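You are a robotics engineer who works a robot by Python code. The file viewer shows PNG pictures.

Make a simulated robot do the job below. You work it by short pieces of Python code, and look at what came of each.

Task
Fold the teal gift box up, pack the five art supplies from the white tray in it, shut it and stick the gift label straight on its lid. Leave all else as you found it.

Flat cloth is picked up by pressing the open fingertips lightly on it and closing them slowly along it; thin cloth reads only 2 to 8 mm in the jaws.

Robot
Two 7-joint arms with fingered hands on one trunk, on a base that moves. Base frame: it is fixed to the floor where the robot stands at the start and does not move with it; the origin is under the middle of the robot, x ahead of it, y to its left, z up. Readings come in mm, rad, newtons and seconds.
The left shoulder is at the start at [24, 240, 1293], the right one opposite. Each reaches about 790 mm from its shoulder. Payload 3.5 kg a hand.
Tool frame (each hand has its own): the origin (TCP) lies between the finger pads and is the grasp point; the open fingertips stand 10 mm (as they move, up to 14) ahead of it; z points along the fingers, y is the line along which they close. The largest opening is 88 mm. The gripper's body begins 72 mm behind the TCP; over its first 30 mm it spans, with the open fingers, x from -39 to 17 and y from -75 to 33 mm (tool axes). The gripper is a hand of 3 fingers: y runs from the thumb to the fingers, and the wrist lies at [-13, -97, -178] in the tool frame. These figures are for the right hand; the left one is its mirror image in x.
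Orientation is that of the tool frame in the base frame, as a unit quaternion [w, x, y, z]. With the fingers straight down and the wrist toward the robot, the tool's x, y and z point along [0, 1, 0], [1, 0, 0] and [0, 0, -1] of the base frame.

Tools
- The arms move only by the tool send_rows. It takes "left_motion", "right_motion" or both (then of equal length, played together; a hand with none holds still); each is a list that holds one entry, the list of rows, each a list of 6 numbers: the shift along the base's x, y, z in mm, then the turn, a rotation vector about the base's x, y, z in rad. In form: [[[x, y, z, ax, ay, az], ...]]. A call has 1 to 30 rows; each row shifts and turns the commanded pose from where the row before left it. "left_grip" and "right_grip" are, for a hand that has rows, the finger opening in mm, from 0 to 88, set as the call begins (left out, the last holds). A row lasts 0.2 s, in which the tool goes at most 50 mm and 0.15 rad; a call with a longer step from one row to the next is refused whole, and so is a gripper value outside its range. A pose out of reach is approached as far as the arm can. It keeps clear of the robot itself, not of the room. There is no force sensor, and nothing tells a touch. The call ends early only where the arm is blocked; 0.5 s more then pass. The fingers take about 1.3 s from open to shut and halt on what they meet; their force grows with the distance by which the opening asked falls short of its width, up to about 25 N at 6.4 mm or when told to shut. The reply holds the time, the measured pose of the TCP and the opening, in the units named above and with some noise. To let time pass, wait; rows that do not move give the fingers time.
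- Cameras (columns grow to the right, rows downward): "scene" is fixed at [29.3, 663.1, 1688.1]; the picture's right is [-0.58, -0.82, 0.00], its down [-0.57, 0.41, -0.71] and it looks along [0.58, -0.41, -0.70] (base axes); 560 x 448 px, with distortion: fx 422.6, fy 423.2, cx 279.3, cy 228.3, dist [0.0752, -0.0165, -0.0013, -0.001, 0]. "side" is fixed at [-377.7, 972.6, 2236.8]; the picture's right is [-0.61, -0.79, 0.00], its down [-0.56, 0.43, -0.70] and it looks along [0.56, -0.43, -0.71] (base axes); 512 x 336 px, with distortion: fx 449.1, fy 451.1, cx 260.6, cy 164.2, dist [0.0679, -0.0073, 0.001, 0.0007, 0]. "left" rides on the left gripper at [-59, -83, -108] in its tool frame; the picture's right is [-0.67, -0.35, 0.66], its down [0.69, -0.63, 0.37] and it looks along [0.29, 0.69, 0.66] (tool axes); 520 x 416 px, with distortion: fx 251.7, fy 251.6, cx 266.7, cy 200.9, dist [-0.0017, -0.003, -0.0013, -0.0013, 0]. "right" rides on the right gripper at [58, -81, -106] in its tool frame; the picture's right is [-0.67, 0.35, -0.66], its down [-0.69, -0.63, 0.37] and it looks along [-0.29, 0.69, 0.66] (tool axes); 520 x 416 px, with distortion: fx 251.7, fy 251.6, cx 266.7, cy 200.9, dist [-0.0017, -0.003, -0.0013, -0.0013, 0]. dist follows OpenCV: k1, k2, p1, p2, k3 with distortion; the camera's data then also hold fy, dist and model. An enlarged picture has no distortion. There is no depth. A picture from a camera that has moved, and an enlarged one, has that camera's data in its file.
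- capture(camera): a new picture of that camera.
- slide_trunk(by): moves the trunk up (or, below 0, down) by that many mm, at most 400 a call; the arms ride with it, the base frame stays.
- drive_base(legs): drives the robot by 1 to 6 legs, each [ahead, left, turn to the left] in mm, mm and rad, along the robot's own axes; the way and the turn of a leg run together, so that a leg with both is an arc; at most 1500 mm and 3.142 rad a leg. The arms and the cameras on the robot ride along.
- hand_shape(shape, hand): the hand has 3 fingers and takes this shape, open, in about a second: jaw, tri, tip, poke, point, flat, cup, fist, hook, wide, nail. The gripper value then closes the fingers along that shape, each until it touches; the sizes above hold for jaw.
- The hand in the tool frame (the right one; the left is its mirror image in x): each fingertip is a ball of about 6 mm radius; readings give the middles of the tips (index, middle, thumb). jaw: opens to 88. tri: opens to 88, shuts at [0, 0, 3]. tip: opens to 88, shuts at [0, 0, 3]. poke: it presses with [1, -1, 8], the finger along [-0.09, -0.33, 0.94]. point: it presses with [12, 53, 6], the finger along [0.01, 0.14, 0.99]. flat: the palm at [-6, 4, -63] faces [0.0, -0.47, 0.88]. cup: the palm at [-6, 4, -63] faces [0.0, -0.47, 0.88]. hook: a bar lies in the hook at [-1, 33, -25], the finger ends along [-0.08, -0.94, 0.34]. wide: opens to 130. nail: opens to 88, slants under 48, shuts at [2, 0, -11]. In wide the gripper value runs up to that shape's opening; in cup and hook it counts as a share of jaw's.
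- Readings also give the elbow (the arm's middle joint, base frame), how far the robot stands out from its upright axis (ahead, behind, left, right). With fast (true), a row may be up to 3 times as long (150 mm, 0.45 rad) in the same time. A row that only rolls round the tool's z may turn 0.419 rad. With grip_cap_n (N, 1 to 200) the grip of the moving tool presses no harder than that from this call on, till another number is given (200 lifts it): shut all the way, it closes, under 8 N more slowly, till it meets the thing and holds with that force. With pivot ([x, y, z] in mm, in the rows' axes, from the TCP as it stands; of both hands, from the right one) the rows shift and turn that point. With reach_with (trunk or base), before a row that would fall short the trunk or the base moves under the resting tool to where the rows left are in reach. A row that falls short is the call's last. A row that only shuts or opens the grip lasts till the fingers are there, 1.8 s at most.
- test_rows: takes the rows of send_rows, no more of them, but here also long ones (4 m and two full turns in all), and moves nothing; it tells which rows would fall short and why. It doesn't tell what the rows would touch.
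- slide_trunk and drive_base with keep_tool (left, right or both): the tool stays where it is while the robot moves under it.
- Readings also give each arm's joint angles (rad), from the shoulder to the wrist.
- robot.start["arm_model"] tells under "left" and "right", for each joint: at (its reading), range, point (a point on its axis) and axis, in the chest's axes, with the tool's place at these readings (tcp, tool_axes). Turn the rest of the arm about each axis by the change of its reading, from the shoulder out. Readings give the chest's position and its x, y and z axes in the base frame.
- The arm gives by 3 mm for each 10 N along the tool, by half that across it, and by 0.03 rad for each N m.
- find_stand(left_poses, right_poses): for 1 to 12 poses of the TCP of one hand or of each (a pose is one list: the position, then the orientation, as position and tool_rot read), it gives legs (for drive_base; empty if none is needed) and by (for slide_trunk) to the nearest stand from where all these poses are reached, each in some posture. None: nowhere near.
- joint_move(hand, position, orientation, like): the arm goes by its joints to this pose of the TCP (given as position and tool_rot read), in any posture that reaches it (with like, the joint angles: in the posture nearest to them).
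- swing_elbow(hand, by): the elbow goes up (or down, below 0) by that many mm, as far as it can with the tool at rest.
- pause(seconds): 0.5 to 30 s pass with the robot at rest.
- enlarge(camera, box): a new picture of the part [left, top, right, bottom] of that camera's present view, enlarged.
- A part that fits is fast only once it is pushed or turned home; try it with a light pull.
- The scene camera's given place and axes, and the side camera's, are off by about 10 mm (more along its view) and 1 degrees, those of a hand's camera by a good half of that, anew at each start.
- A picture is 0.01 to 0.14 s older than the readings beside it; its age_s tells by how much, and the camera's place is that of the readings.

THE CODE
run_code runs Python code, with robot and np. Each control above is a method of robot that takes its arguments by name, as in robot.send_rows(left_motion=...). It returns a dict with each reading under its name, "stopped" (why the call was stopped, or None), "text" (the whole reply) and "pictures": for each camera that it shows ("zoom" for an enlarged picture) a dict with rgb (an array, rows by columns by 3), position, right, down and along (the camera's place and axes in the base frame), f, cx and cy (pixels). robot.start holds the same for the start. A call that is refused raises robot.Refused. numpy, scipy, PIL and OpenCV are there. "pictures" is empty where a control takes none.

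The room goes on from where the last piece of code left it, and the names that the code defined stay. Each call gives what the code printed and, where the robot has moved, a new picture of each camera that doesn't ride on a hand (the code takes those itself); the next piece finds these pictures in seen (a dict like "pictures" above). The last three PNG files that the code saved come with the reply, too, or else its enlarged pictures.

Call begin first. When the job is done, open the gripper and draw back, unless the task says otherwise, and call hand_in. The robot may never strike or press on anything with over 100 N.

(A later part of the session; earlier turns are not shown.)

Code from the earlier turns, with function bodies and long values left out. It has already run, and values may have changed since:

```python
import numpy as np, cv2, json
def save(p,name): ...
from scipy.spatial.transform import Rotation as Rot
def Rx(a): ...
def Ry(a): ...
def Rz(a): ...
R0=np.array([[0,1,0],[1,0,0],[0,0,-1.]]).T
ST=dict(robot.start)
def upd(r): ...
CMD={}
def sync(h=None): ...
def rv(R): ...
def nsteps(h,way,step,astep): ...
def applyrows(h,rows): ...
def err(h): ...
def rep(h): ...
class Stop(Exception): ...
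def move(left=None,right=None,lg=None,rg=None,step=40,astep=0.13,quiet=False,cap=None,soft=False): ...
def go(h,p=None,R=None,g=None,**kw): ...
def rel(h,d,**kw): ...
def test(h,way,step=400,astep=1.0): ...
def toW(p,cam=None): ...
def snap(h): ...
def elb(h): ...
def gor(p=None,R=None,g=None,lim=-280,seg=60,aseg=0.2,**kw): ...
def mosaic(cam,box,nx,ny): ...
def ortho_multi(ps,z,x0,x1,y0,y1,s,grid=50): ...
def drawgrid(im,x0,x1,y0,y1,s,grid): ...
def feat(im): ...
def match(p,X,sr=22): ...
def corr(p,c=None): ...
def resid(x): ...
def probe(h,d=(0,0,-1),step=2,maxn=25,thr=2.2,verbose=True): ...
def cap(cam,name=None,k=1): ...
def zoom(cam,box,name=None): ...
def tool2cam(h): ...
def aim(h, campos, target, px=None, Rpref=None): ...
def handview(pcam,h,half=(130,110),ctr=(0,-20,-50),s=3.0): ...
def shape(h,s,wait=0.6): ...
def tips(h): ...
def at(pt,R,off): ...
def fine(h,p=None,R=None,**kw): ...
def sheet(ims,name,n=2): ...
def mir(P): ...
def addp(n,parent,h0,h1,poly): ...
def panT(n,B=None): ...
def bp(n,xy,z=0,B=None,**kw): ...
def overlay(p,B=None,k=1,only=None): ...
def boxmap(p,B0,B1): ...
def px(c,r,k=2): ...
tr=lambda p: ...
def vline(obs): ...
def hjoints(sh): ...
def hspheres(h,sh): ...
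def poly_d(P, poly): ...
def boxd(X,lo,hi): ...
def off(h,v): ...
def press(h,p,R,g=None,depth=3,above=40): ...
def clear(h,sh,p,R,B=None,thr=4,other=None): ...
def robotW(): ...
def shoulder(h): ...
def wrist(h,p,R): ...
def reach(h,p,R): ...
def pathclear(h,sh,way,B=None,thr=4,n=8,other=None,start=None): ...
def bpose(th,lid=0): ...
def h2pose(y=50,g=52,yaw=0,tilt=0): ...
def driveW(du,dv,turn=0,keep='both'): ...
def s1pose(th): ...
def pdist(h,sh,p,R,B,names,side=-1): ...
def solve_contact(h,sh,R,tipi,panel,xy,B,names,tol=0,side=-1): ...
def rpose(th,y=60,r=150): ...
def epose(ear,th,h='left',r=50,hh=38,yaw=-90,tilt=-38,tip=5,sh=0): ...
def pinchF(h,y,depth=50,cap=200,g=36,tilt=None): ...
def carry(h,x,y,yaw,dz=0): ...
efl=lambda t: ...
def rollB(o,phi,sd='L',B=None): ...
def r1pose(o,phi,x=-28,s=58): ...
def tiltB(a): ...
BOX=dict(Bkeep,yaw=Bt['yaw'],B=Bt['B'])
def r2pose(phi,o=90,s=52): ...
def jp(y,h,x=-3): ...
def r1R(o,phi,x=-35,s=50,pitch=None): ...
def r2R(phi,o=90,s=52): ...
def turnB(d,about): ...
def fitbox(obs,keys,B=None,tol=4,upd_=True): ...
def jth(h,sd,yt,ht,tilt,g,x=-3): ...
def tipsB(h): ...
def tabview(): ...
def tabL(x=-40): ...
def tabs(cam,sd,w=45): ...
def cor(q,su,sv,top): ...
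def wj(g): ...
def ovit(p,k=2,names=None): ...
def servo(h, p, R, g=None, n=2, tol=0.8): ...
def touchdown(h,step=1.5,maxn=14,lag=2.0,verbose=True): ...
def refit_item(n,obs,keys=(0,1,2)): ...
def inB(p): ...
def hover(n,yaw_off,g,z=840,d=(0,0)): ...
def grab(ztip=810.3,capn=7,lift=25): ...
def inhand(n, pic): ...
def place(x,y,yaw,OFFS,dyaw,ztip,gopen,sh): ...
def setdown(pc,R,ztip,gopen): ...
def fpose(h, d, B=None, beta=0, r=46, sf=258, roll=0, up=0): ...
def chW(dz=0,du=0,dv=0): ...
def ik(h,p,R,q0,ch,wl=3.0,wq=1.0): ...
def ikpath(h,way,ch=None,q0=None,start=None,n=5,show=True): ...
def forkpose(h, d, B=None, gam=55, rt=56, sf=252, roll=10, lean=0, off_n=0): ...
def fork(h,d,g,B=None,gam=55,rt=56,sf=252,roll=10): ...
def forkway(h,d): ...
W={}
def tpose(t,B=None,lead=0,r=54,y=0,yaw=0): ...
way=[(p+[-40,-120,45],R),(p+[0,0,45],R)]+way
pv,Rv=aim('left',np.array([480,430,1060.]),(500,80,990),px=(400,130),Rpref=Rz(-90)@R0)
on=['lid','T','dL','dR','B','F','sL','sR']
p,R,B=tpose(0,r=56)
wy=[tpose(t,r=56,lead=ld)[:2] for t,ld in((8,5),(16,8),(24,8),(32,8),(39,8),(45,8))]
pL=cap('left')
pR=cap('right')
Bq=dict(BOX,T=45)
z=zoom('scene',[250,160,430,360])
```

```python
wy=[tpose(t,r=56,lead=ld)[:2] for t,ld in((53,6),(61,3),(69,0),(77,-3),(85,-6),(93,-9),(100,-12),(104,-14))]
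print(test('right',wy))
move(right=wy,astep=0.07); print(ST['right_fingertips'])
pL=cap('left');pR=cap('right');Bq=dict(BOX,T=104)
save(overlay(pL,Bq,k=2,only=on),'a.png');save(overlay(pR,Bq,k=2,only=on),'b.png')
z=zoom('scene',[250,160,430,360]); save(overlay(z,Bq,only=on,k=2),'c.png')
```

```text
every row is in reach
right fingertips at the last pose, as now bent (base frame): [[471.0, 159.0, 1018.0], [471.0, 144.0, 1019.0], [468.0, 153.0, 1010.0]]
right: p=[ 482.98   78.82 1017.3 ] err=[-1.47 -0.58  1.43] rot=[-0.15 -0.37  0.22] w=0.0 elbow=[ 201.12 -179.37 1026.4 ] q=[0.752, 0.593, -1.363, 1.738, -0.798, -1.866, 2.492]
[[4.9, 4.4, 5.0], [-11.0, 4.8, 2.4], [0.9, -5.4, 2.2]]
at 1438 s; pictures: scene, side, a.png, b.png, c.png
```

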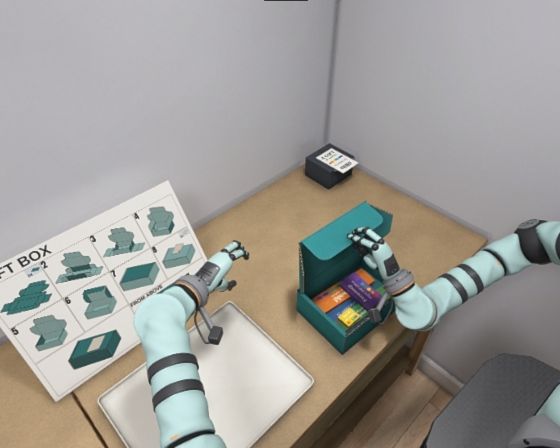

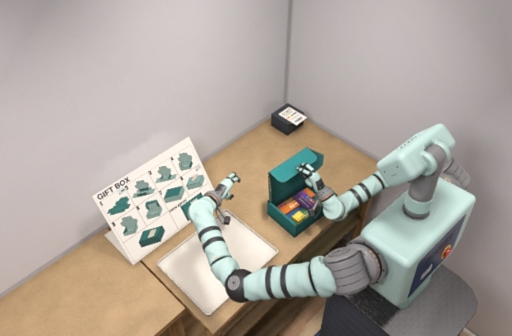

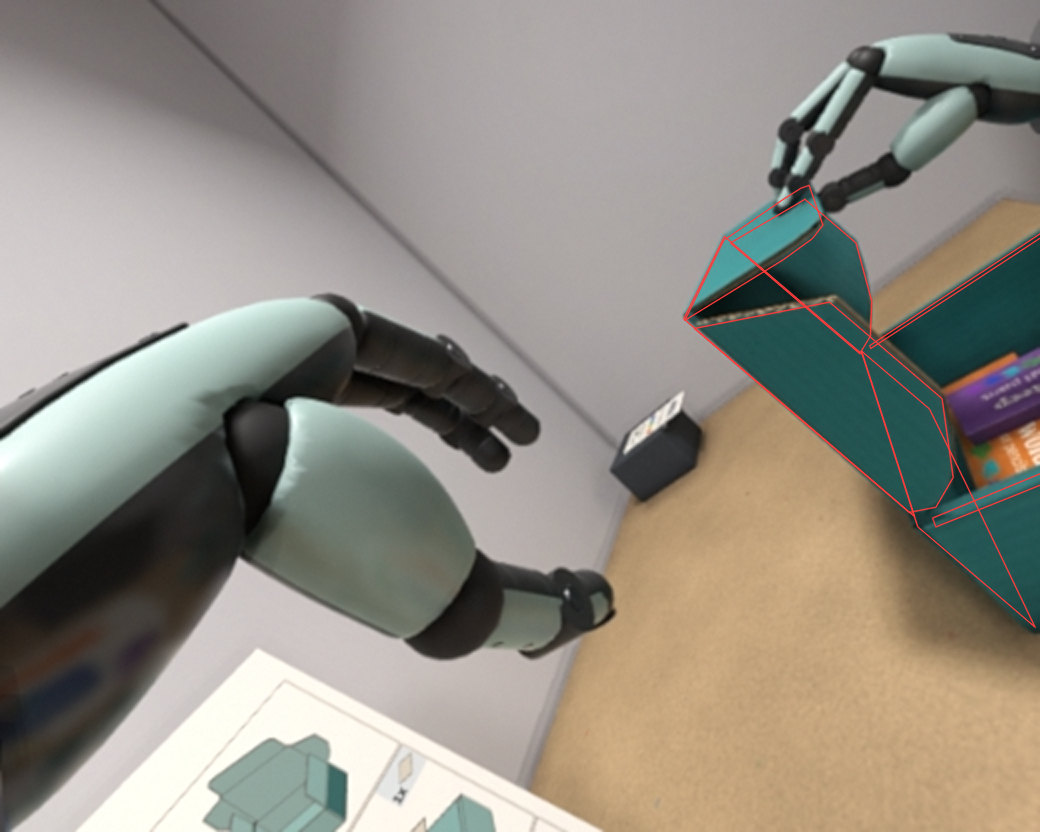

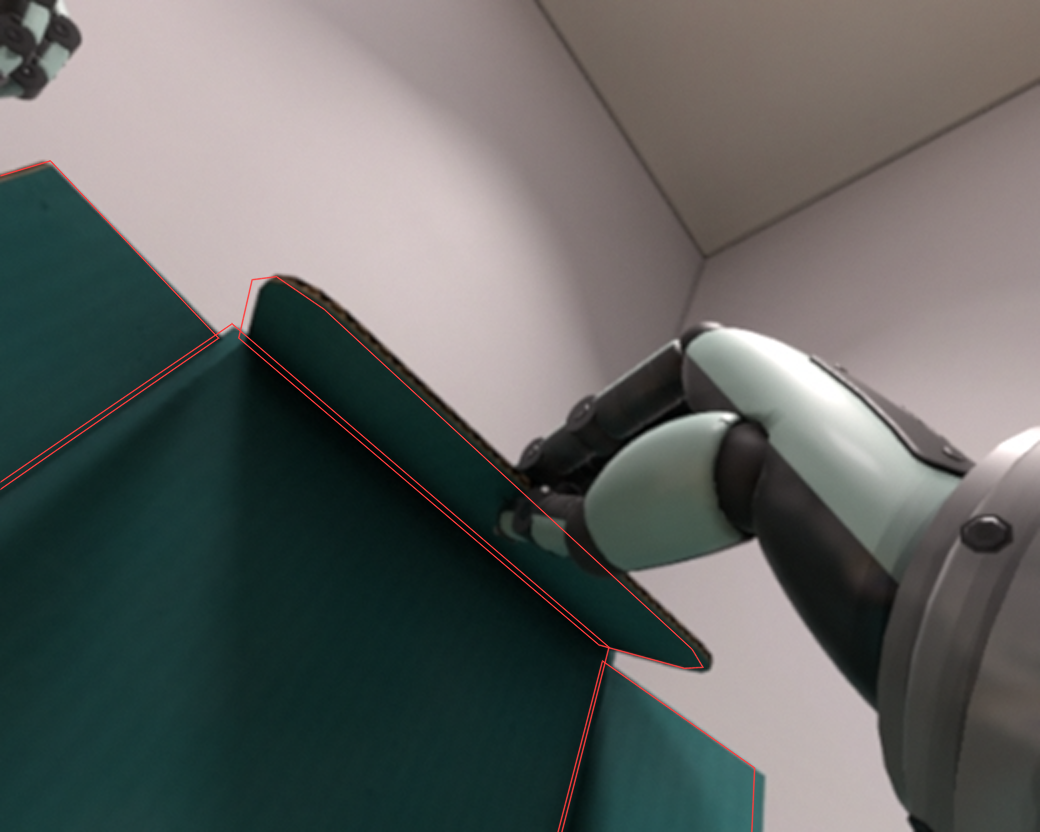

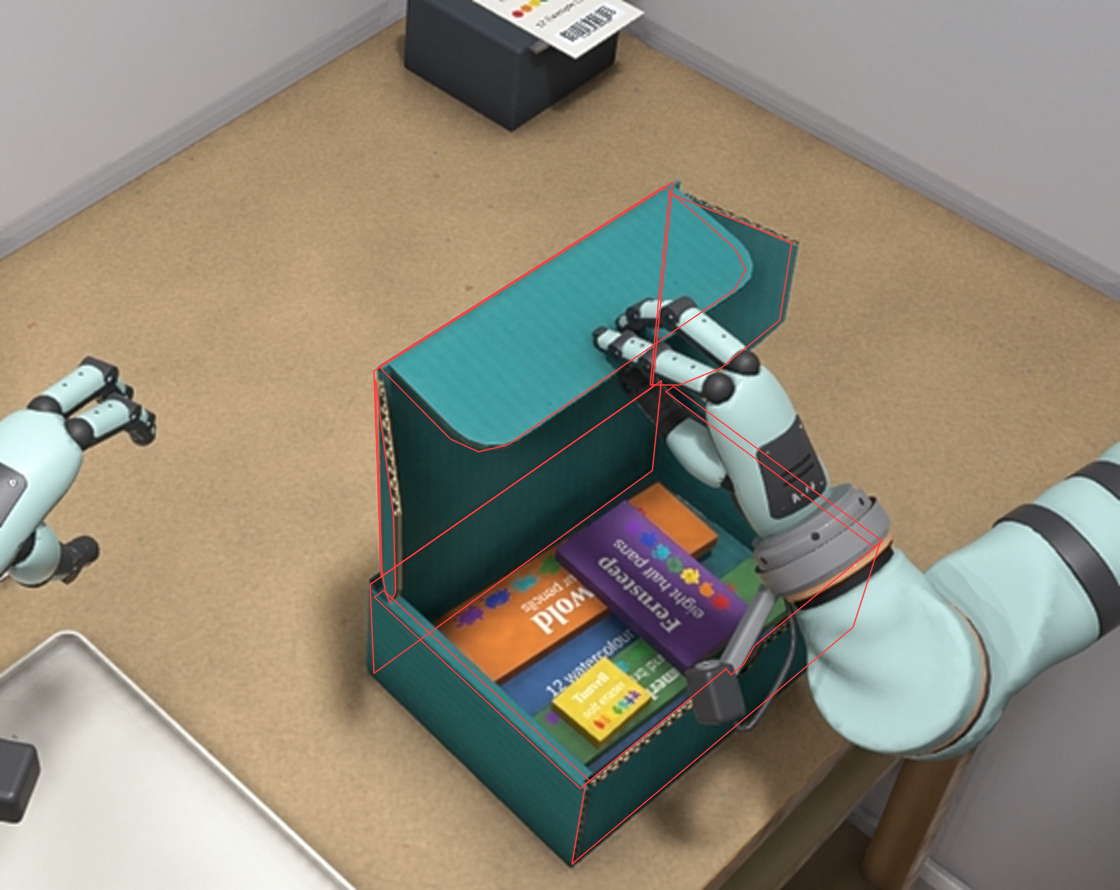

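```python
wy=[tpose(t,r=56,lead=ld)[:2] for t,ld in((93,-9),(85,-6),(77,-3),(68,0))]
move(right=wy,astep=0.08,quiet=True)
go('right',g=34)
p,R=CMD['right']; gor(p-R[:,2]*40,R)
gor(np.array([430,-70,1090.]),Rz(40)@Ry(-35)@R0,lim=-290)
pL=cap('left');pR=cap('right');Bq=dict(BOX,T=65)
save(overlay(pL,Bq,k=2,only=on),'a.png');save(overlay(pR,Bq,k=2,only=on),'b.png')
z=zoom('scene',[250,160,430,360]); save(overlay(z,Bq,only=on,k=2),'c.png')
```

```text
right: p=[ 490.61   77.81 1049.9 ] err=[ 1.07 -1.23 -1.35] rot=[ 0.12 -0.04 -0.15] w=33.8 elbow=[ 216.55 -197.   1051.6 ] q=[0.81, 0.684, -1.204, 2.075, -0.3, -1.772, 2.119]
right: p=[ 454.93   80.73 1067.2 ] err=[ 1.25 -0.82 -1.58] rot=[ 0.12 -0.04 -0.15] w=34.5 elbow=[ 204.91 -200.83 1048.8 ] q=[0.771, 0.686, -1.197, 2.22, -0.274, -1.876, 2.059]
elbow out [ 162.6  -301.75 1163.7 ]
-> [ 135.23 -300.66 1108.7 ]
right: p=[ 445.86   20.91 1076.  ] err=[ 1.65 -0.02 -1.27] rot=[ 0.07  0.14 -0.09] w=34.5 elbow=[ 135.23 -300.66 1108.7 ] q=[0.614, 1.115, -0.89, 2.416, -0.106, -1.19, 1.782]
Traceback (most recent call last):
  File "code208", line 6, in <module>
    gor(np.array([430,-70,1090.]),Rz(40)@Ry(-35)@R0,lim=-290)
    ~~~^^^^^^^^^^^^^^^^^^^^^^^^^^^^^^^^^^^^^^^^^^^^^^^^^^^^^^
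  File "code13", line 10, in gor
    if elb(h)[1]<lim: rep(h); raise Stop('elbow')
                              ^^^^^^^^^^^^^^^^^^^
Stop: elbow
at 1446 s; pictures: scene, side
```

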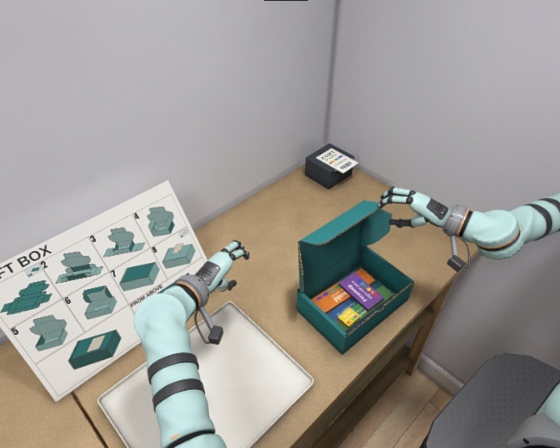

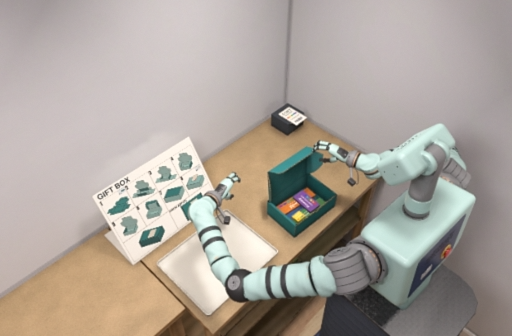

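```python
upd(robot.swing_elbow(hand='right',by=-90)); sync(); rep('right')
pL=cap('left');Bq=dict(BOX,T=65)
zL=zoom('left',[300,60,520,330])
save(overlay(zL,Bq,k=2,only=on),'a.png')
z=zoom('scene',[280,190,420,360]); save(overlay(z,Bq,only=on,k=2),'c.png')
print(zL['rgb'].shape,z['rgb'].shape)
```

```text
right: p=[ 445.68   21.04 1075.6 ] err=[0. 0. 0.] rot=[0. 0. 0.] w=34.5 elbow=[  93.44 -257.69 1016.8 ] q=[0.318, 0.817, -0.518, 2.4, 0.002, -1.014, 1.257]
(417, 520, 3) (445, 560, 3)
at 1447 s; pictures: scene, side, a.png, c.png
```

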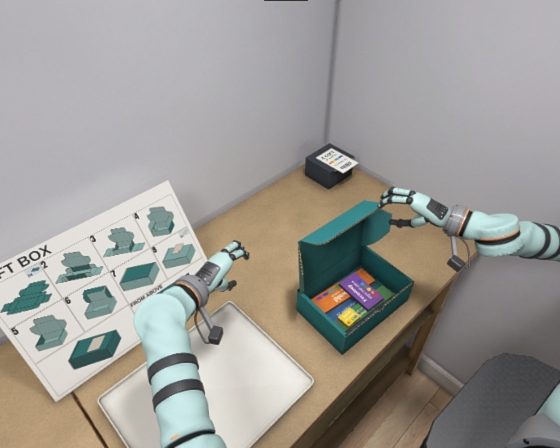

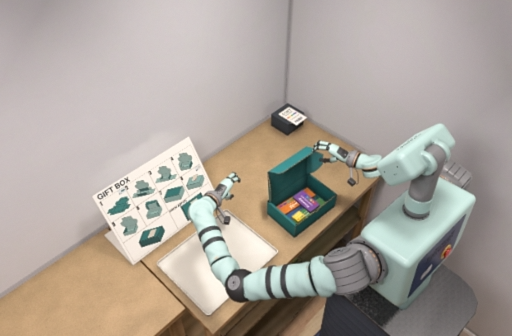

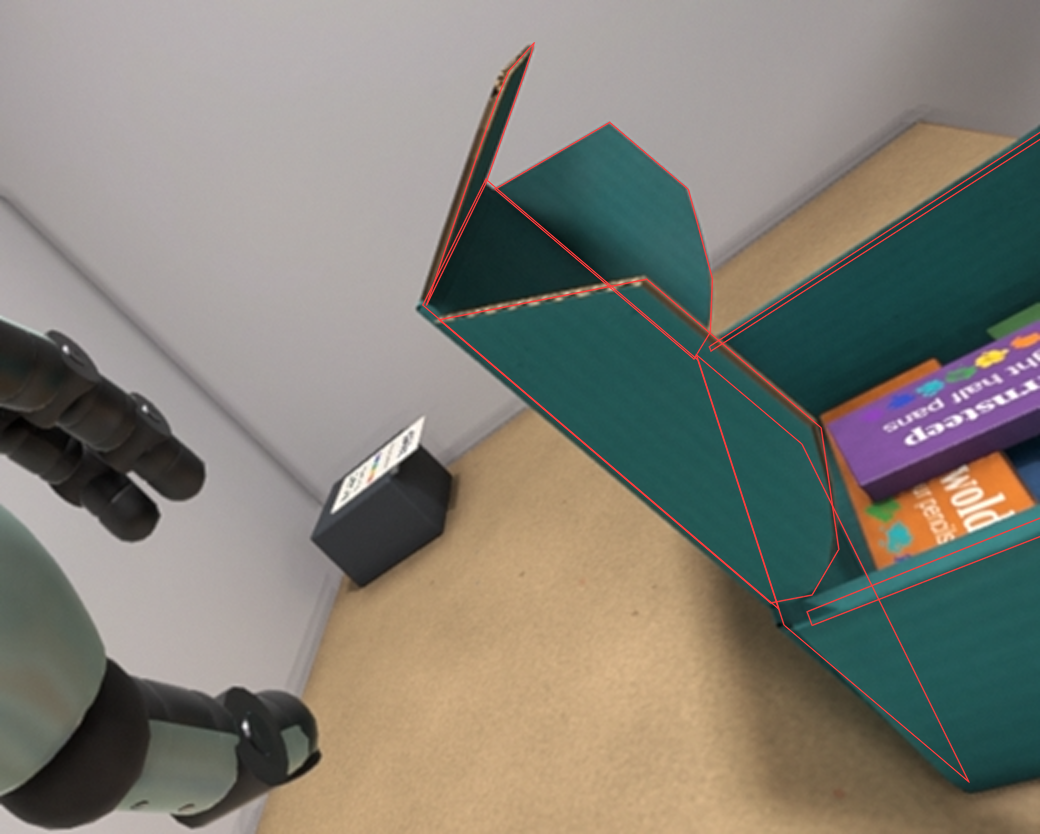

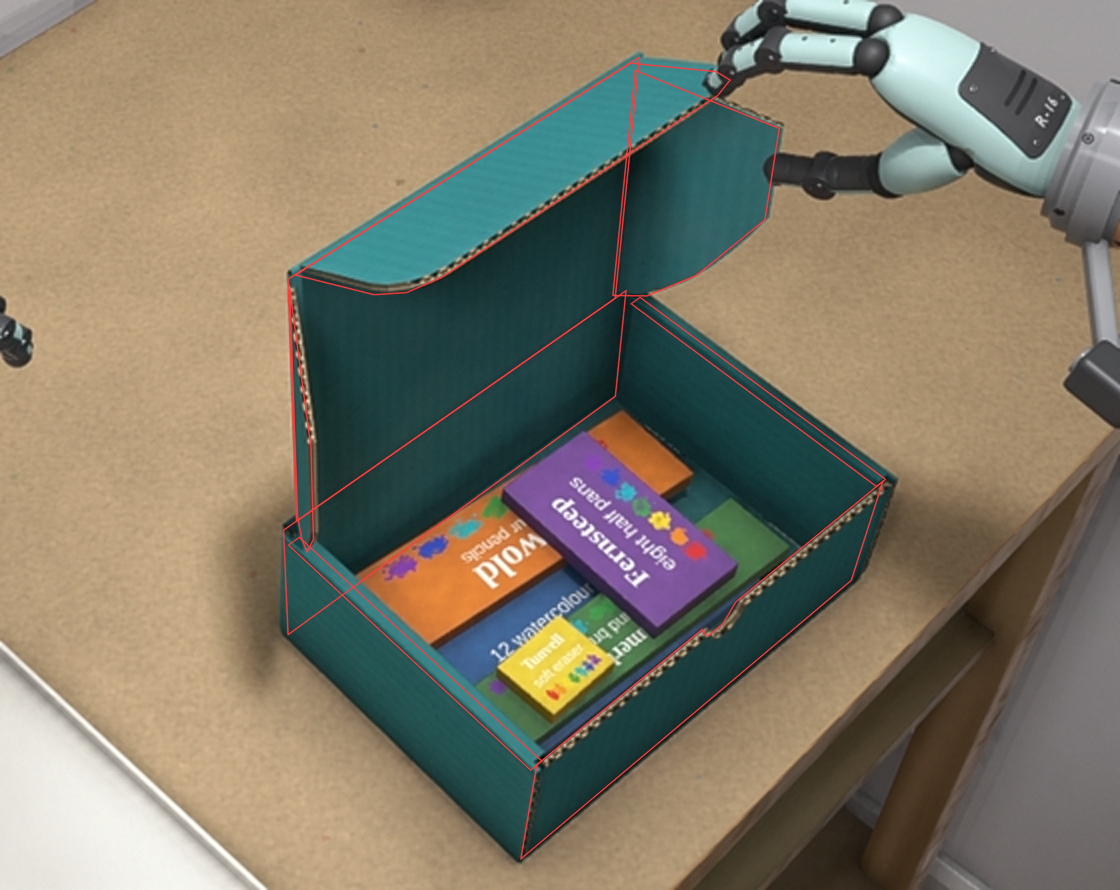

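```python
BOX.update(T=64.5,x=451,dL=56,dR=55)
def bpose(h,d,lid,beta=0,roll=35,r=54,sf=252): return fpose(h,d,dict(BOX,lid=lid),beta=beta,r=r,sf=sf,roll=roll)
seq=[(55,0,12,30),(75,0,6,32),(94,0,0,35),(94,15,0,35),(94,30,0,35),(93,42,0,33),(93,50,0,30)]
for h in('left','right'):
    print(h)
    for d,l,be,ro in seq:
        p,R,B=bpose(h,d,l,be,ro); print(' ',d,l,R[:,2].round(2),{k:v for k,v in clear(h,8 if d>55 else 30,p,R,B,thr=8).items() if not k.endswith(('-dL','-dR'))})
for dz,du in((0,0),(0,-40),(-60,-60)):
  print(dz,du,robotW())
  for h in('left','right'):
    p,R,B=bpose(h,*seq[0]); way=[(p-R[:,2]*45,R)]+[bpose(h,*s)[:2] for s in seq]
    ikpath(h,way,chW(dz,du),start=CMD[h],n=3)
```

```text
left
  55 0 [ 0.38 -0.22 -0.9 ] {}
  75 0 [ 0.45 -0.11 -0.88] {}
  94 0 [ 0.51  0.   -0.86] {}
  94 15 [ 0.72 -0.01 -0.7 ] {}
  94 30 [ 0.87 -0.02 -0.49] {}
  93 42 [ 0.94 -0.04 -0.33] {}
  93 50 [ 0.97 -0.04 -0.25] {'palm-T': 6.4}
right
  55 0 [ 0.41  0.17 -0.9 ] {}
  75 0 [ 0.46  0.05 -0.88] {}
  94 0 [ 0.51 -0.08 -0.86] {}
  94 15 [ 0.71 -0.09 -0.7 ] {}
  94 30 [ 0.87 -0.1  -0.49] {}
  93 42 [ 0.94 -0.09 -0.33] {}
  93 50 [ 0.96 -0.09 -0.25] {'palm-T': 6.4}
0 0 (np.float64(-13.2), np.float64(190.1), np.float64(-3.0))
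   left [ 488.  225. 1023.] e0.0 [ 1.06  0.79 -0.81  1.66  2.03 -1.29 -0.89] elb [ 298.  567. 1134.] reach 438
   left [505. 215. 982.] e0.0 [ 1.03  0.7  -0.83  1.54  1.98 -1.26 -1.  ] elb [ 300.  547. 1112.] reach 463
   left [495. 198. 983.] e0.0 [ 1.    0.7  -0.87  1.72  1.6  -1.12 -0.59] elb [ 295.  551. 1106.] reach 427
   left [492. 180. 983.] e0.0 [ 0.98  0.63 -0.89  1.82  1.23 -1.19 -0.15] elb [ 295.  533. 1091.] reach 406
   left [466. 182. 967.] e0.0 [ 0.78  0.62 -0.89  2.02  0.77 -1.13 -0.12] elb [ 255.  547. 1042.] reach 362
   left [446. 183. 945.] e0.0 [ 0.55  0.57 -0.92  2.07  0.26 -0.96 -0.19] elb [200. 550. 994.] reach 348
   left [433. 185. 923.] e0.0 [ 0.4   0.54 -0.94  2.03 -0.12 -0.75 -0.23] elb [157. 551. 969.] reach 358
   left [428. 185. 908.] e0.0 [ 0.3   0.5  -0.92  1.97 -0.36 -0.6  -0.23] elb [129. 544. 954.] reach 372
   right [ 467.  -65. 1023.] e0.0 [ 1.41  1.35 -1.52  1.66 -0.91  1.    0.93] elb [ 186. -296. 1269.] reach 440
   right [486. -57. 982.] e0.0 [ 1.35  1.24 -1.53  1.55 -0.9   0.96  0.88] elb [ 208. -282. 1244.] reach 461
   right [479. -39. 983.] e0.0 [ 1.43  1.3  -1.65  1.78 -0.98  0.55  1.37] elb [ 198. -288. 1264.] reach 415
   right [478. -21. 983.] e0.1 [ 1.9   1.16 -2.28  1.93 -0.89 -0.03  1.9 ] elb [ 227. -242. 1340.] reach 382
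   right [452. -19. 967.] e0.0 [ 1.64  1.28 -2.1   2.14 -0.31 -0.44  1.17] elb [ 205. -278. 1292.] reach 334
   right [431. -18. 945.] e0.0 [ 1.39  1.26 -2.05  2.2  -0.56 -0.84  1.26] elb [ 200. -289. 1242.] reach 319
   right [419. -18. 923.] e0.0 [ 1.24  1.19 -2.07  2.14 -0.73 -1.08  1.32] elb [ 202. -286. 1204.] reach 332
   right [414. -18. 908.] e0.0 [ 1.16  1.13 -2.07  2.08 -0.8  -1.2   1.35] elb [ 203. -281. 1180.] reach 347
0 -40 (np.float64(-13.2), np.float64(190.1), np.float64(-3.0))
   left [ 488.  225. 1023.] e0.0 [ 1.09  0.69 -0.76  1.45  2.07 -1.39 -0.98] elb [ 270.  540. 1130.] reach 477
   left [505. 215. 982.] e0.0 [ 1.07  0.6  -0.77  1.31  2.02 -1.36 -1.1 ] elb [ 271.  518. 1112.] reach 501
   left [495. 198. 983.] e0.0 [ 1.03  0.63 -0.81  1.52  1.68 -1.17 -0.73] elb [ 264.  528. 1104.] reach 465
   left [492. 180. 983.] e0.0 [ 1.01  0.58 -0.84  1.64  1.3  -1.16 -0.31] elb [ 263.  516. 1093.] reach 443
   left [466. 182. 967.] e0.0 [ 0.81  0.58 -0.84  1.86  0.84 -1.06 -0.27] elb [ 224.  534. 1044.] reach 396
   left [446. 183. 945.] e0.0 [ 0.58  0.53 -0.85  1.94  0.36 -0.88 -0.33] elb [170. 538. 995.] reach 378
   left [433. 185. 923.] e0.0 [ 0.43  0.49 -0.85  1.91  0.   -0.65 -0.39] elb [128. 536. 968.] reach 386
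   left [428. 185. 908.] e0.0 [ 0.34  0.43 -0.82  1.86 -0.21 -0.5  -0.42] elb [100. 527. 952.] reach 398
   right [ 467.  -65. 1023.] e0.0 [ 1.49  1.23 -1.62  1.45 -0.83  1.06  0.82] elb [ 177. -272. 1270.] reach 477
   right [486. -57. 982.] e0.0 [ 1.42  1.12 -1.61  1.33 -0.81  1.04  0.76] elb [ 198. -256. 1244.] reach 498
   right [479. -39. 983.] e0.0 [ 1.49  1.19 -1.71  1.59 -0.82  0.61  1.21] elb [ 185. -267. 1263.] reach 453
   right [478. -21. 983.] e0.0 [ 1.76  1.13 -2.09  1.76 -0.84  0.13  1.74] elb [ 198. -241. 1313.] reach 419
   right [452. -19. 967.] e0.0 [ 1.67  1.19 -2.12  1.98 -0.43 -0.35  1.32] elb [ 185. -261. 1295.] reach 370
   right [431. -18. 945.] e0.0 [ 1.42  1.2  -2.03  2.06 -0.59 -0.75  1.32] elb [ 176. -276. 1243.] reach 351
   right [419. -18. 923.] e0.0 [ 1.27  1.15 -2.01  2.02 -0.74 -0.97  1.36] elb [ 174. -277. 1204.] reach 360
   right [414. -18. 908.] e0.0 [ 1.18  1.1  -2.    1.97 -0.82 -1.08  1.38] elb [ 172. -274. 1179.] reach 373
-60 -60 (np.float64(-13.2), np.float64(190.1), np.float64(-3.0))
   left [ 488.  225. 1023.] e0.0 [ 1.21  0.67 -0.7   1.35  2.16 -1.53 -0.92] elb [ 266.  525. 1101.] reach 494
   left [505. 215. 982.] e0.0 [ 1.19  0.59 -0.71  1.23  2.1  -1.49 -1.03] elb [ 267.  505. 1084.] reach 513
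   left [495. 198. 983.] e0.0 [ 1.15  0.63 -0.76  1.46  1.79 -1.29 -0.69] elb [ 261.  517. 1076.] reach 476
   left [492. 180. 983.] e0.0 [ 1.15  0.6  -0.81  1.59  1.44 -1.24 -0.3 ] elb [ 262.  510. 1072.] reach 453
   left [466. 182. 967.] e0.0 [ 0.96  0.62 -0.81  1.86  1.01 -1.14 -0.24] elb [ 232.  533. 1025.] reach 398
   left [446. 183. 945.] e0.0 [ 0.74  0.58 -0.82  1.99  0.54 -1.   -0.27] elb [188. 541. 971.] reach 369
   left [433. 185. 923.] e0.0 [ 0.59  0.55 -0.84  1.99  0.2  -0.81 -0.34] elb [151. 544. 939.] reach 367
   left [428. 185. 908.] e0.0 [ 0.5   0.52 -0.84  1.96 -0.01 -0.68 -0.36] elb [128. 541. 921.] reach 375
   right [ 467.  -65. 1023.] e0.0 [ 1.71  1.2  -1.77  1.35 -0.73  1.18  0.78] elb [ 166. -254. 1250.] reach 494
   right [486. -57. 982.] e0.0 [ 1.62  1.1  -1.76  1.25 -0.7   1.15  0.72] elb [ 187. -240. 1225.] reach 511
   right [479. -39. 983.] e0.0 [ 1.7   1.18 -1.84  1.52 -0.68  0.71  1.14] elb [ 170. -252. 1246.] reach 465
   right [478. -21. 983.] e0.0 [ 1.89  1.15 -2.09  1.71 -0.74  0.29  1.64] elb [ 171. -236. 1283.] reach 429
   right [452. -19. 967.] e0.0 [ 1.9   1.21 -2.22  1.97 -0.42 -0.23  1.38] elb [ 158. -250. 1282.] reach 373
   right [431. -18. 945.] e0.0 [ 1.61  1.27 -2.05  2.11 -0.47 -0.62  1.26] elb [ 147. -277. 1227.] reach 341
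   right [419. -18. 923.] e0.0 [ 1.45  1.23 -2.04  2.11 -0.65 -0.87  1.32] elb [ 150. -281. 1191.] reach 341
   right [414. -18. 908.] e0.0 [ 1.37  1.19 -2.04  2.07 -0.73 -1.01  1.35] elb [ 154. -278. 1169.] reach 349
at 1447 s; pictures: none, as the robot has not moved
```

```python
h='right'
p,R,B=bpose(h,*seq[0]); wayR=[(np.array([450,-40,1100.]),Rz(15)@Ry(-15)@R0),(np.array([465,-85,1075.]),Rz(60)@R0),(p-R[:,2]*50,R)]
print(pathclear(h,34,wayR,thr=10))
for dz,du,dv in((0,-40,0),(0,-40,30),(-50,-60,20)):
    print(dz,du,dv); ikpath(h,wayR+[bpose(h,*s)[:2] for s in seq],chW(dz,du,dv),start=CMD[h],n=4)
```

```text
{}
0 -40 0
   right [ 450.  -40. 1100.] e0.0 [ 0.83  1.1  -0.49  2.09  1.3  -1.44  1.1 ] elb [ 139. -290. 1149.] reach 345
   right [ 465.  -85. 1075.] e0.0 [ 0.96  0.99 -0.45  1.51  2.11 -1.7  -0.05] elb [ 174. -266. 1153.] reach 468
   right [ 465.  -66. 1027.] e0.0 [ 0.8   0.8  -0.26  1.44  2.24 -1.88 -1.02] elb [ 170. -238. 1092.] reach 480
   right [486. -57. 982.] e0.0 [ 0.8   0.7  -0.27  1.3   2.13 -1.84 -1.15] elb [ 179. -215. 1075.] reach 502
   right [479. -39. 983.] e0.0 [ 0.69  0.7  -0.25  1.56  1.85 -1.62 -0.92] elb [ 155. -220. 1051.] reach 458
   right [478. -21. 983.] e0.0 [ 0.63  0.65 -0.26  1.74  1.53 -1.5  -0.67] elb [ 143. -212. 1032.] reach 423
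   right [452. -19. 967.] e0.0 [ 0.38  0.59 -0.2   1.96  1.26 -1.27 -0.88] elb [  79. -206.  986.] reach 376
   right [431. -18. 945.] e0.0 [ 0.15  0.5  -0.18  2.04  1.06 -0.93 -1.24] elb [  11. -186.  954.] reach 357
   right [419. -18. 923.] e0.0 [ 0.04  0.5  -0.24  2.    1.05 -0.6  -1.59] elb [ -25. -187.  951.] reach 366
   right [414. -18. 908.] e0.0 [ 0.01  0.56 -0.32  1.94  1.1  -0.37 -1.81] elb [ -34. -199.  957.] reach 379
0 -40 30
   right [ 450.  -40. 1100.] e0.0 [ 0.82  1.23 -0.52  2.07  1.33 -1.28  1.02] elb [ 117. -280. 1174.] reach 350
   right [ 465.  -85. 1075.] e0.0 [ 0.96  1.07 -0.5   1.46  2.18 -1.66 -0.15] elb [ 163. -249. 1168.] reach 477
   right [ 465.  -66. 1027.] e0.0 [ 0.81  0.88 -0.3   1.38  2.31 -1.86 -1.11] elb [ 163. -225. 1107.] reach 489
   right [486. -57. 982.] e0.0 [ 0.81  0.78 -0.32  1.25  2.21 -1.82 -1.23] elb [ 175. -201. 1089.] reach 510
   right [479. -39. 983.] e0.0 [ 0.69  0.79 -0.28  1.52  1.94 -1.57 -1.  ] elb [ 147. -211. 1067.] reach 465
   right [478. -21. 983.] e0.0 [ 0.62  0.76 -0.29  1.71  1.62 -1.42 -0.74] elb [ 134. -208. 1050.] reach 428
   right [452. -19. 967.] e0.0 [ 0.36  0.7  -0.19  1.93  1.35 -1.18 -0.94] elb [  70. -203. 1004.] reach 381
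   right [431. -18. 945.] e0.0 [ 0.13  0.59 -0.16  2.01  1.16 -0.87 -1.3 ] elb [   6. -182.  968.] reach 363
   right [419. -18. 923.] e0.0 [ 0.02  0.58 -0.2   1.97  1.21 -0.56 -1.7 ] elb [ -29. -178.  963.] reach 372
   right [414. -18. 908.] e0.0 [-0.    0.62 -0.28  1.92  1.34 -0.35 -2.  ] elb [ -38. -187.  968.] reach 384
-50 -60 20
   right [ 450.  -40. 1100.] e0.0 [ 0.98  1.18 -0.51  1.98  1.46 -1.41  1.02] elb [ 127. -275. 1141.] reach 371
   right [ 465.  -85. 1075.] e0.0 [ 1.11  1.01 -0.48  1.34  2.22 -1.81 -0.06] elb [ 172. -238. 1138.] reach 496
   right [ 465.  -66. 1027.] e0.0 [ 0.95  0.83 -0.26  1.3   2.34 -2.   -0.98] elb [ 172. -217. 1078.] reach 502
   right [486. -57. 982.] e0.0 [ 0.94  0.74 -0.26  1.18  2.23 -1.95 -1.11] elb [ 182. -195. 1060.] reach 520
   right [479. -39. 983.] e0.0 [ 0.81  0.74 -0.23  1.47  1.96 -1.72 -0.89] elb [ 158. -205. 1034.] reach 475
   right [478. -21. 983.] e0.0 [ 0.75  0.72 -0.24  1.67  1.66 -1.57 -0.64] elb [ 146. -202. 1016.] reach 438
   right [452. -19. 967.] e0.0 [ 0.49  0.66 -0.15  1.92  1.4  -1.36 -0.82] elb [  88. -201.  964.] reach 384
   right [431. -18. 945.] e0.0 [ 0.25  0.54 -0.1   2.05  1.17 -1.07 -1.15] elb [  23. -179.  919.] reach 355
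   right [419. -18. 923.] e0.0 [ 0.11  0.49 -0.11  2.04  1.15 -0.8  -1.51] elb [ -19. -168.  903.] reach 357
   right [414. -18. 908.] e0.0 [ 0.06  0.49 -0.14  2.    1.19 -0.63 -1.74] elb [ -38. -166.  900.] reach 365
at 1447 s; pictures: none, as the robot has not moved
```

```python
pL0,RL0,_=bpose('left',*seq[0])
wayL=[(np.array([500,270,1050.]),RL0),(pL0-RL0[:,2]*50,RL0)]
print(pathclear('left',46,wayL,thr=10))
move(left=wayL,lg=32)
driveW(-65,20); upd(robot.slide_trunk(by=-50,keep_tool='both')); sync(); print(shoulder('left'),shoulder('right'),elb('right'))
for w in wayR: gor(*w,lim=-295,g=32)
upd(robot.pause(seconds=0.5))
pL=cap('left');pR=cap('right')
save(overlay(pL,k=2,only=on),'a.png');save(overlay(pR,k=2,only=on),'b.png')
```

```text
{}
left: p=[ 483.49  225.24 1027.9 ] err=[-2.14 -0.52  0.82] rot=[ 0.05 -0.25 -0.01] w=33.0 elbow=[ 294.    571.34 1140.1 ] q=[1.061, 0.806, -0.805, 1.702, 2.03, -1.297, -0.864]
robot (np.float64(-79.9), np.float64(214.3), np.float64(-3.2)) [597.0, 265.0, 419.0, 517.0]
[   0.69  446.24 1177.71] [ -35.48  -28.12 1168.04] [  91.21 -251.97 1005.  ]
right: p=[ 451.96  -39.69 1098.5 ] err=[ 1.96  0.31 -1.5 ] rot=[-0.04 -0.12  0.12] w=33.8 elbow=[ 130.37 -282.78 1152.6 ] q=[1.035, 1.244, -0.536, 2.028, 1.47, -1.384, 1.058]
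right: p=[ 467.18  -84.22 1076.  ] err=[2.18 0.78 1.  ] rot=[ 0.1 -0.4 -0.2] w=33.8 elbow=[ 166.98 -255.57 1151.1 ] q=[1.161, 1.105, -0.553, 1.424, 2.258, -1.71, -0.063]
right: p=[ 466.86  -65.74 1027.4 ] err=[ 1.61 -0.16  0.32] rot=[ 0.04  0.01 -0.22] w=33.8 elbow=[ 169.49 -235.21 1088.9 ] q=[0.977, 0.937, -0.342, 1.386, 2.384, -1.876, -1.007]
at 1467 s; pictures: scene, side, a.png, b.png
```

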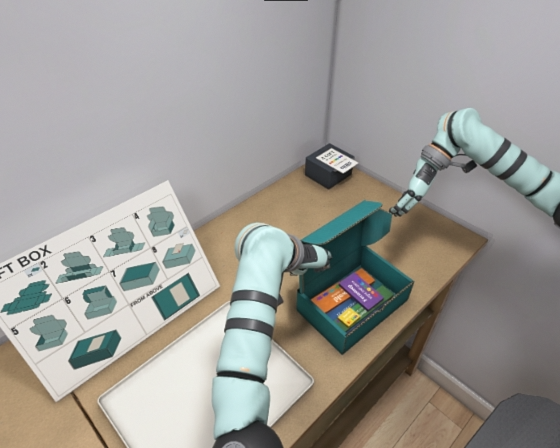

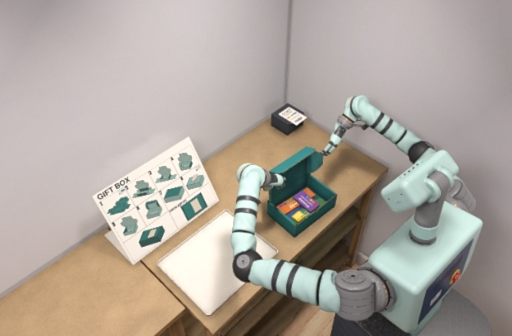

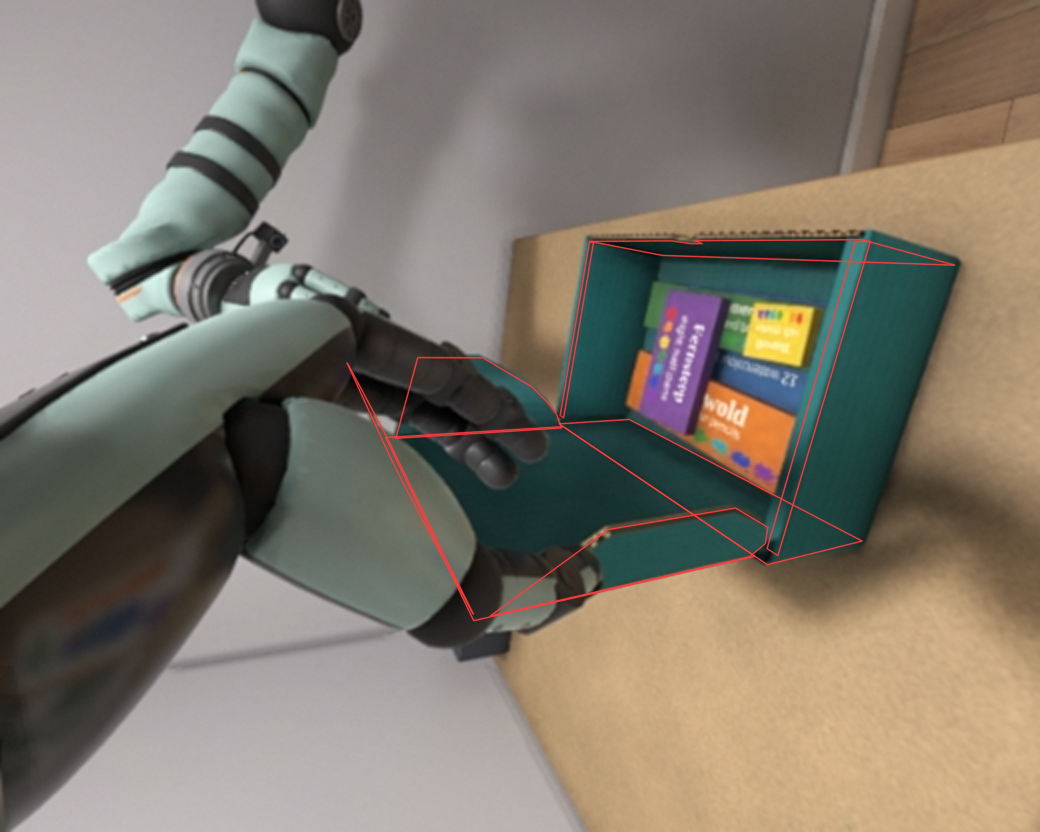

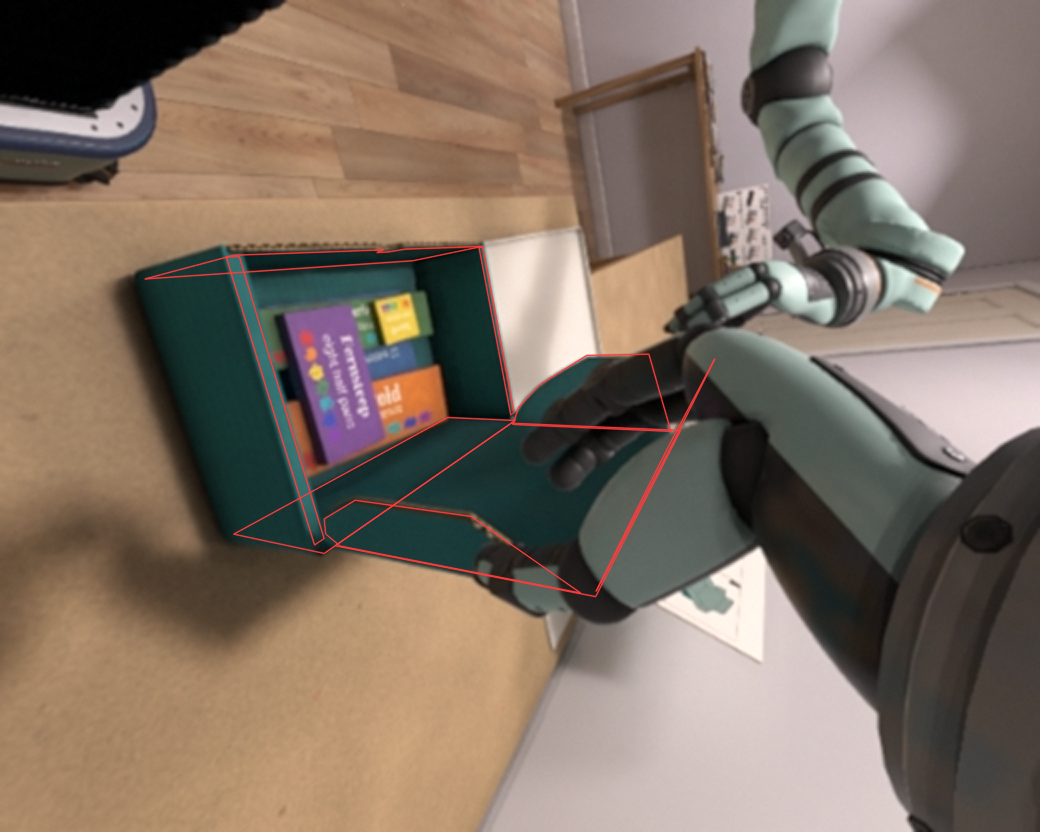

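```python
def both(s,**kw): return move(left=[bpose('left',*x)[:2] for x in s],right=[bpose('right',*x)[:2] for x in s],**kw)
for h in('left','right'): print(pathclear(h,32,[bpose(h,*seq[0])[:2]],thr=6))
both([seq[0]],step=15)
upd(robot.pause(seconds=0.5)); sync(); both([seq[0]])
move(left=[CMD['left']],right=[CMD['right']],lg=0,rg=0,cap=15,quiet=True)
print(ST['left_fingertips'],ST['right_fingertips'])
both([(65,0,9,31),(75,0,6,32),(85,0,3,33),(94,0,0,35)],astep=0.07)
upd(robot.pause(seconds=0.5)); print(tipsB('left'),tipsB('right'))
pL=cap('left');pR=cap('right');Bq=dict(BOX,dL=94,dR=94)
save(overlay(pL,Bq,k=2,only=on),'a.png');save(overlay(pR,Bq,k=2,only=on),'b.png')
z=zoom('scene',[280,190,420,360]); save(overlay(z,Bq,only=on,k=2),'c.png')
```

```text
{}
{}
left: p=[503.6  214.16 980.6 ] err=[-1.08 -0.48 -1.61] rot=[ 0.08 -0.15 -0.01] w=33.0 elbow=[ 278.14  531.33 1095.5 ] q=[1.236, 0.63, -0.794, 1.314, 2.086, -1.386, -1.011]
right: p=[486.42 -56.69 981.2 ] err=[ 0.75  0.53 -1.01] rot=[ 0.04  0.01 -0.22] w=33.8 elbow=[ 178.75 -217.64 1065.8 ] q=[0.958, 0.84, -0.354, 1.283, 2.278, -1.836, -1.115]
left: p=[505.41 214.07 981.2 ] err=[ 0.73 -0.57 -1.01] rot=[ 0.03 -0.02 -0.15] w=33.0 elbow=[ 275.87  527.23 1095.6 ] q=[1.241, 0.627, -0.792, 1.3, 2.091, -1.391, -1.016]
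right: p=[486.11 -57.35 981.2 ] err=[ 0.44 -0.13 -1.01] rot=[0.06 0.12 0.13] w=33.8 elbow=[ 178.98 -215.55 1066.2 ] q=[0.963, 0.84, -0.356, 1.276, 2.29, -1.847, -1.119]
[[-3.4, 2.3, 1.1], [10.0, 5.7, 3.2], [1.5, -8.2, 0.7]] [[6.6, 1.9, 3.5], [-11.0, 5.0, 3.3], [-1.0, -8.4, 1.9]]
left: p=[493.05 179.48 983.5 ] err=[ 0.77 -0.49  0.7 ] rot=[-0.09  0.07  0.23] w=2.2 elbow=[ 278.81  529.81 1098.7 ] q=[1.258, 0.646, -0.935, 1.63, 1.412, -1.148, -0.206]
right: p=[477.97 -21.84 983.5 ] err=[-0.25 -0.68  0.7 ] rot=[-0.08 -0.28  0.21] w=0.0 elbow=[ 148.74 -232.63 1035.6 ] q=[0.801, 0.86, -0.342, 1.744, 1.702, -1.443, -0.611]
[[ 32.2  98.6 175.9]
 [ 45.7  98.7 183.3]
 [ 35.1 108.5 179.9]] [[  29.4 -100.1  174. ]
 [  43.2  -99.8  182.7]
 [  33.8 -110.4  178.2]]
at 1475 s; pictures: scene, side, a.png, b.png, c.png
```

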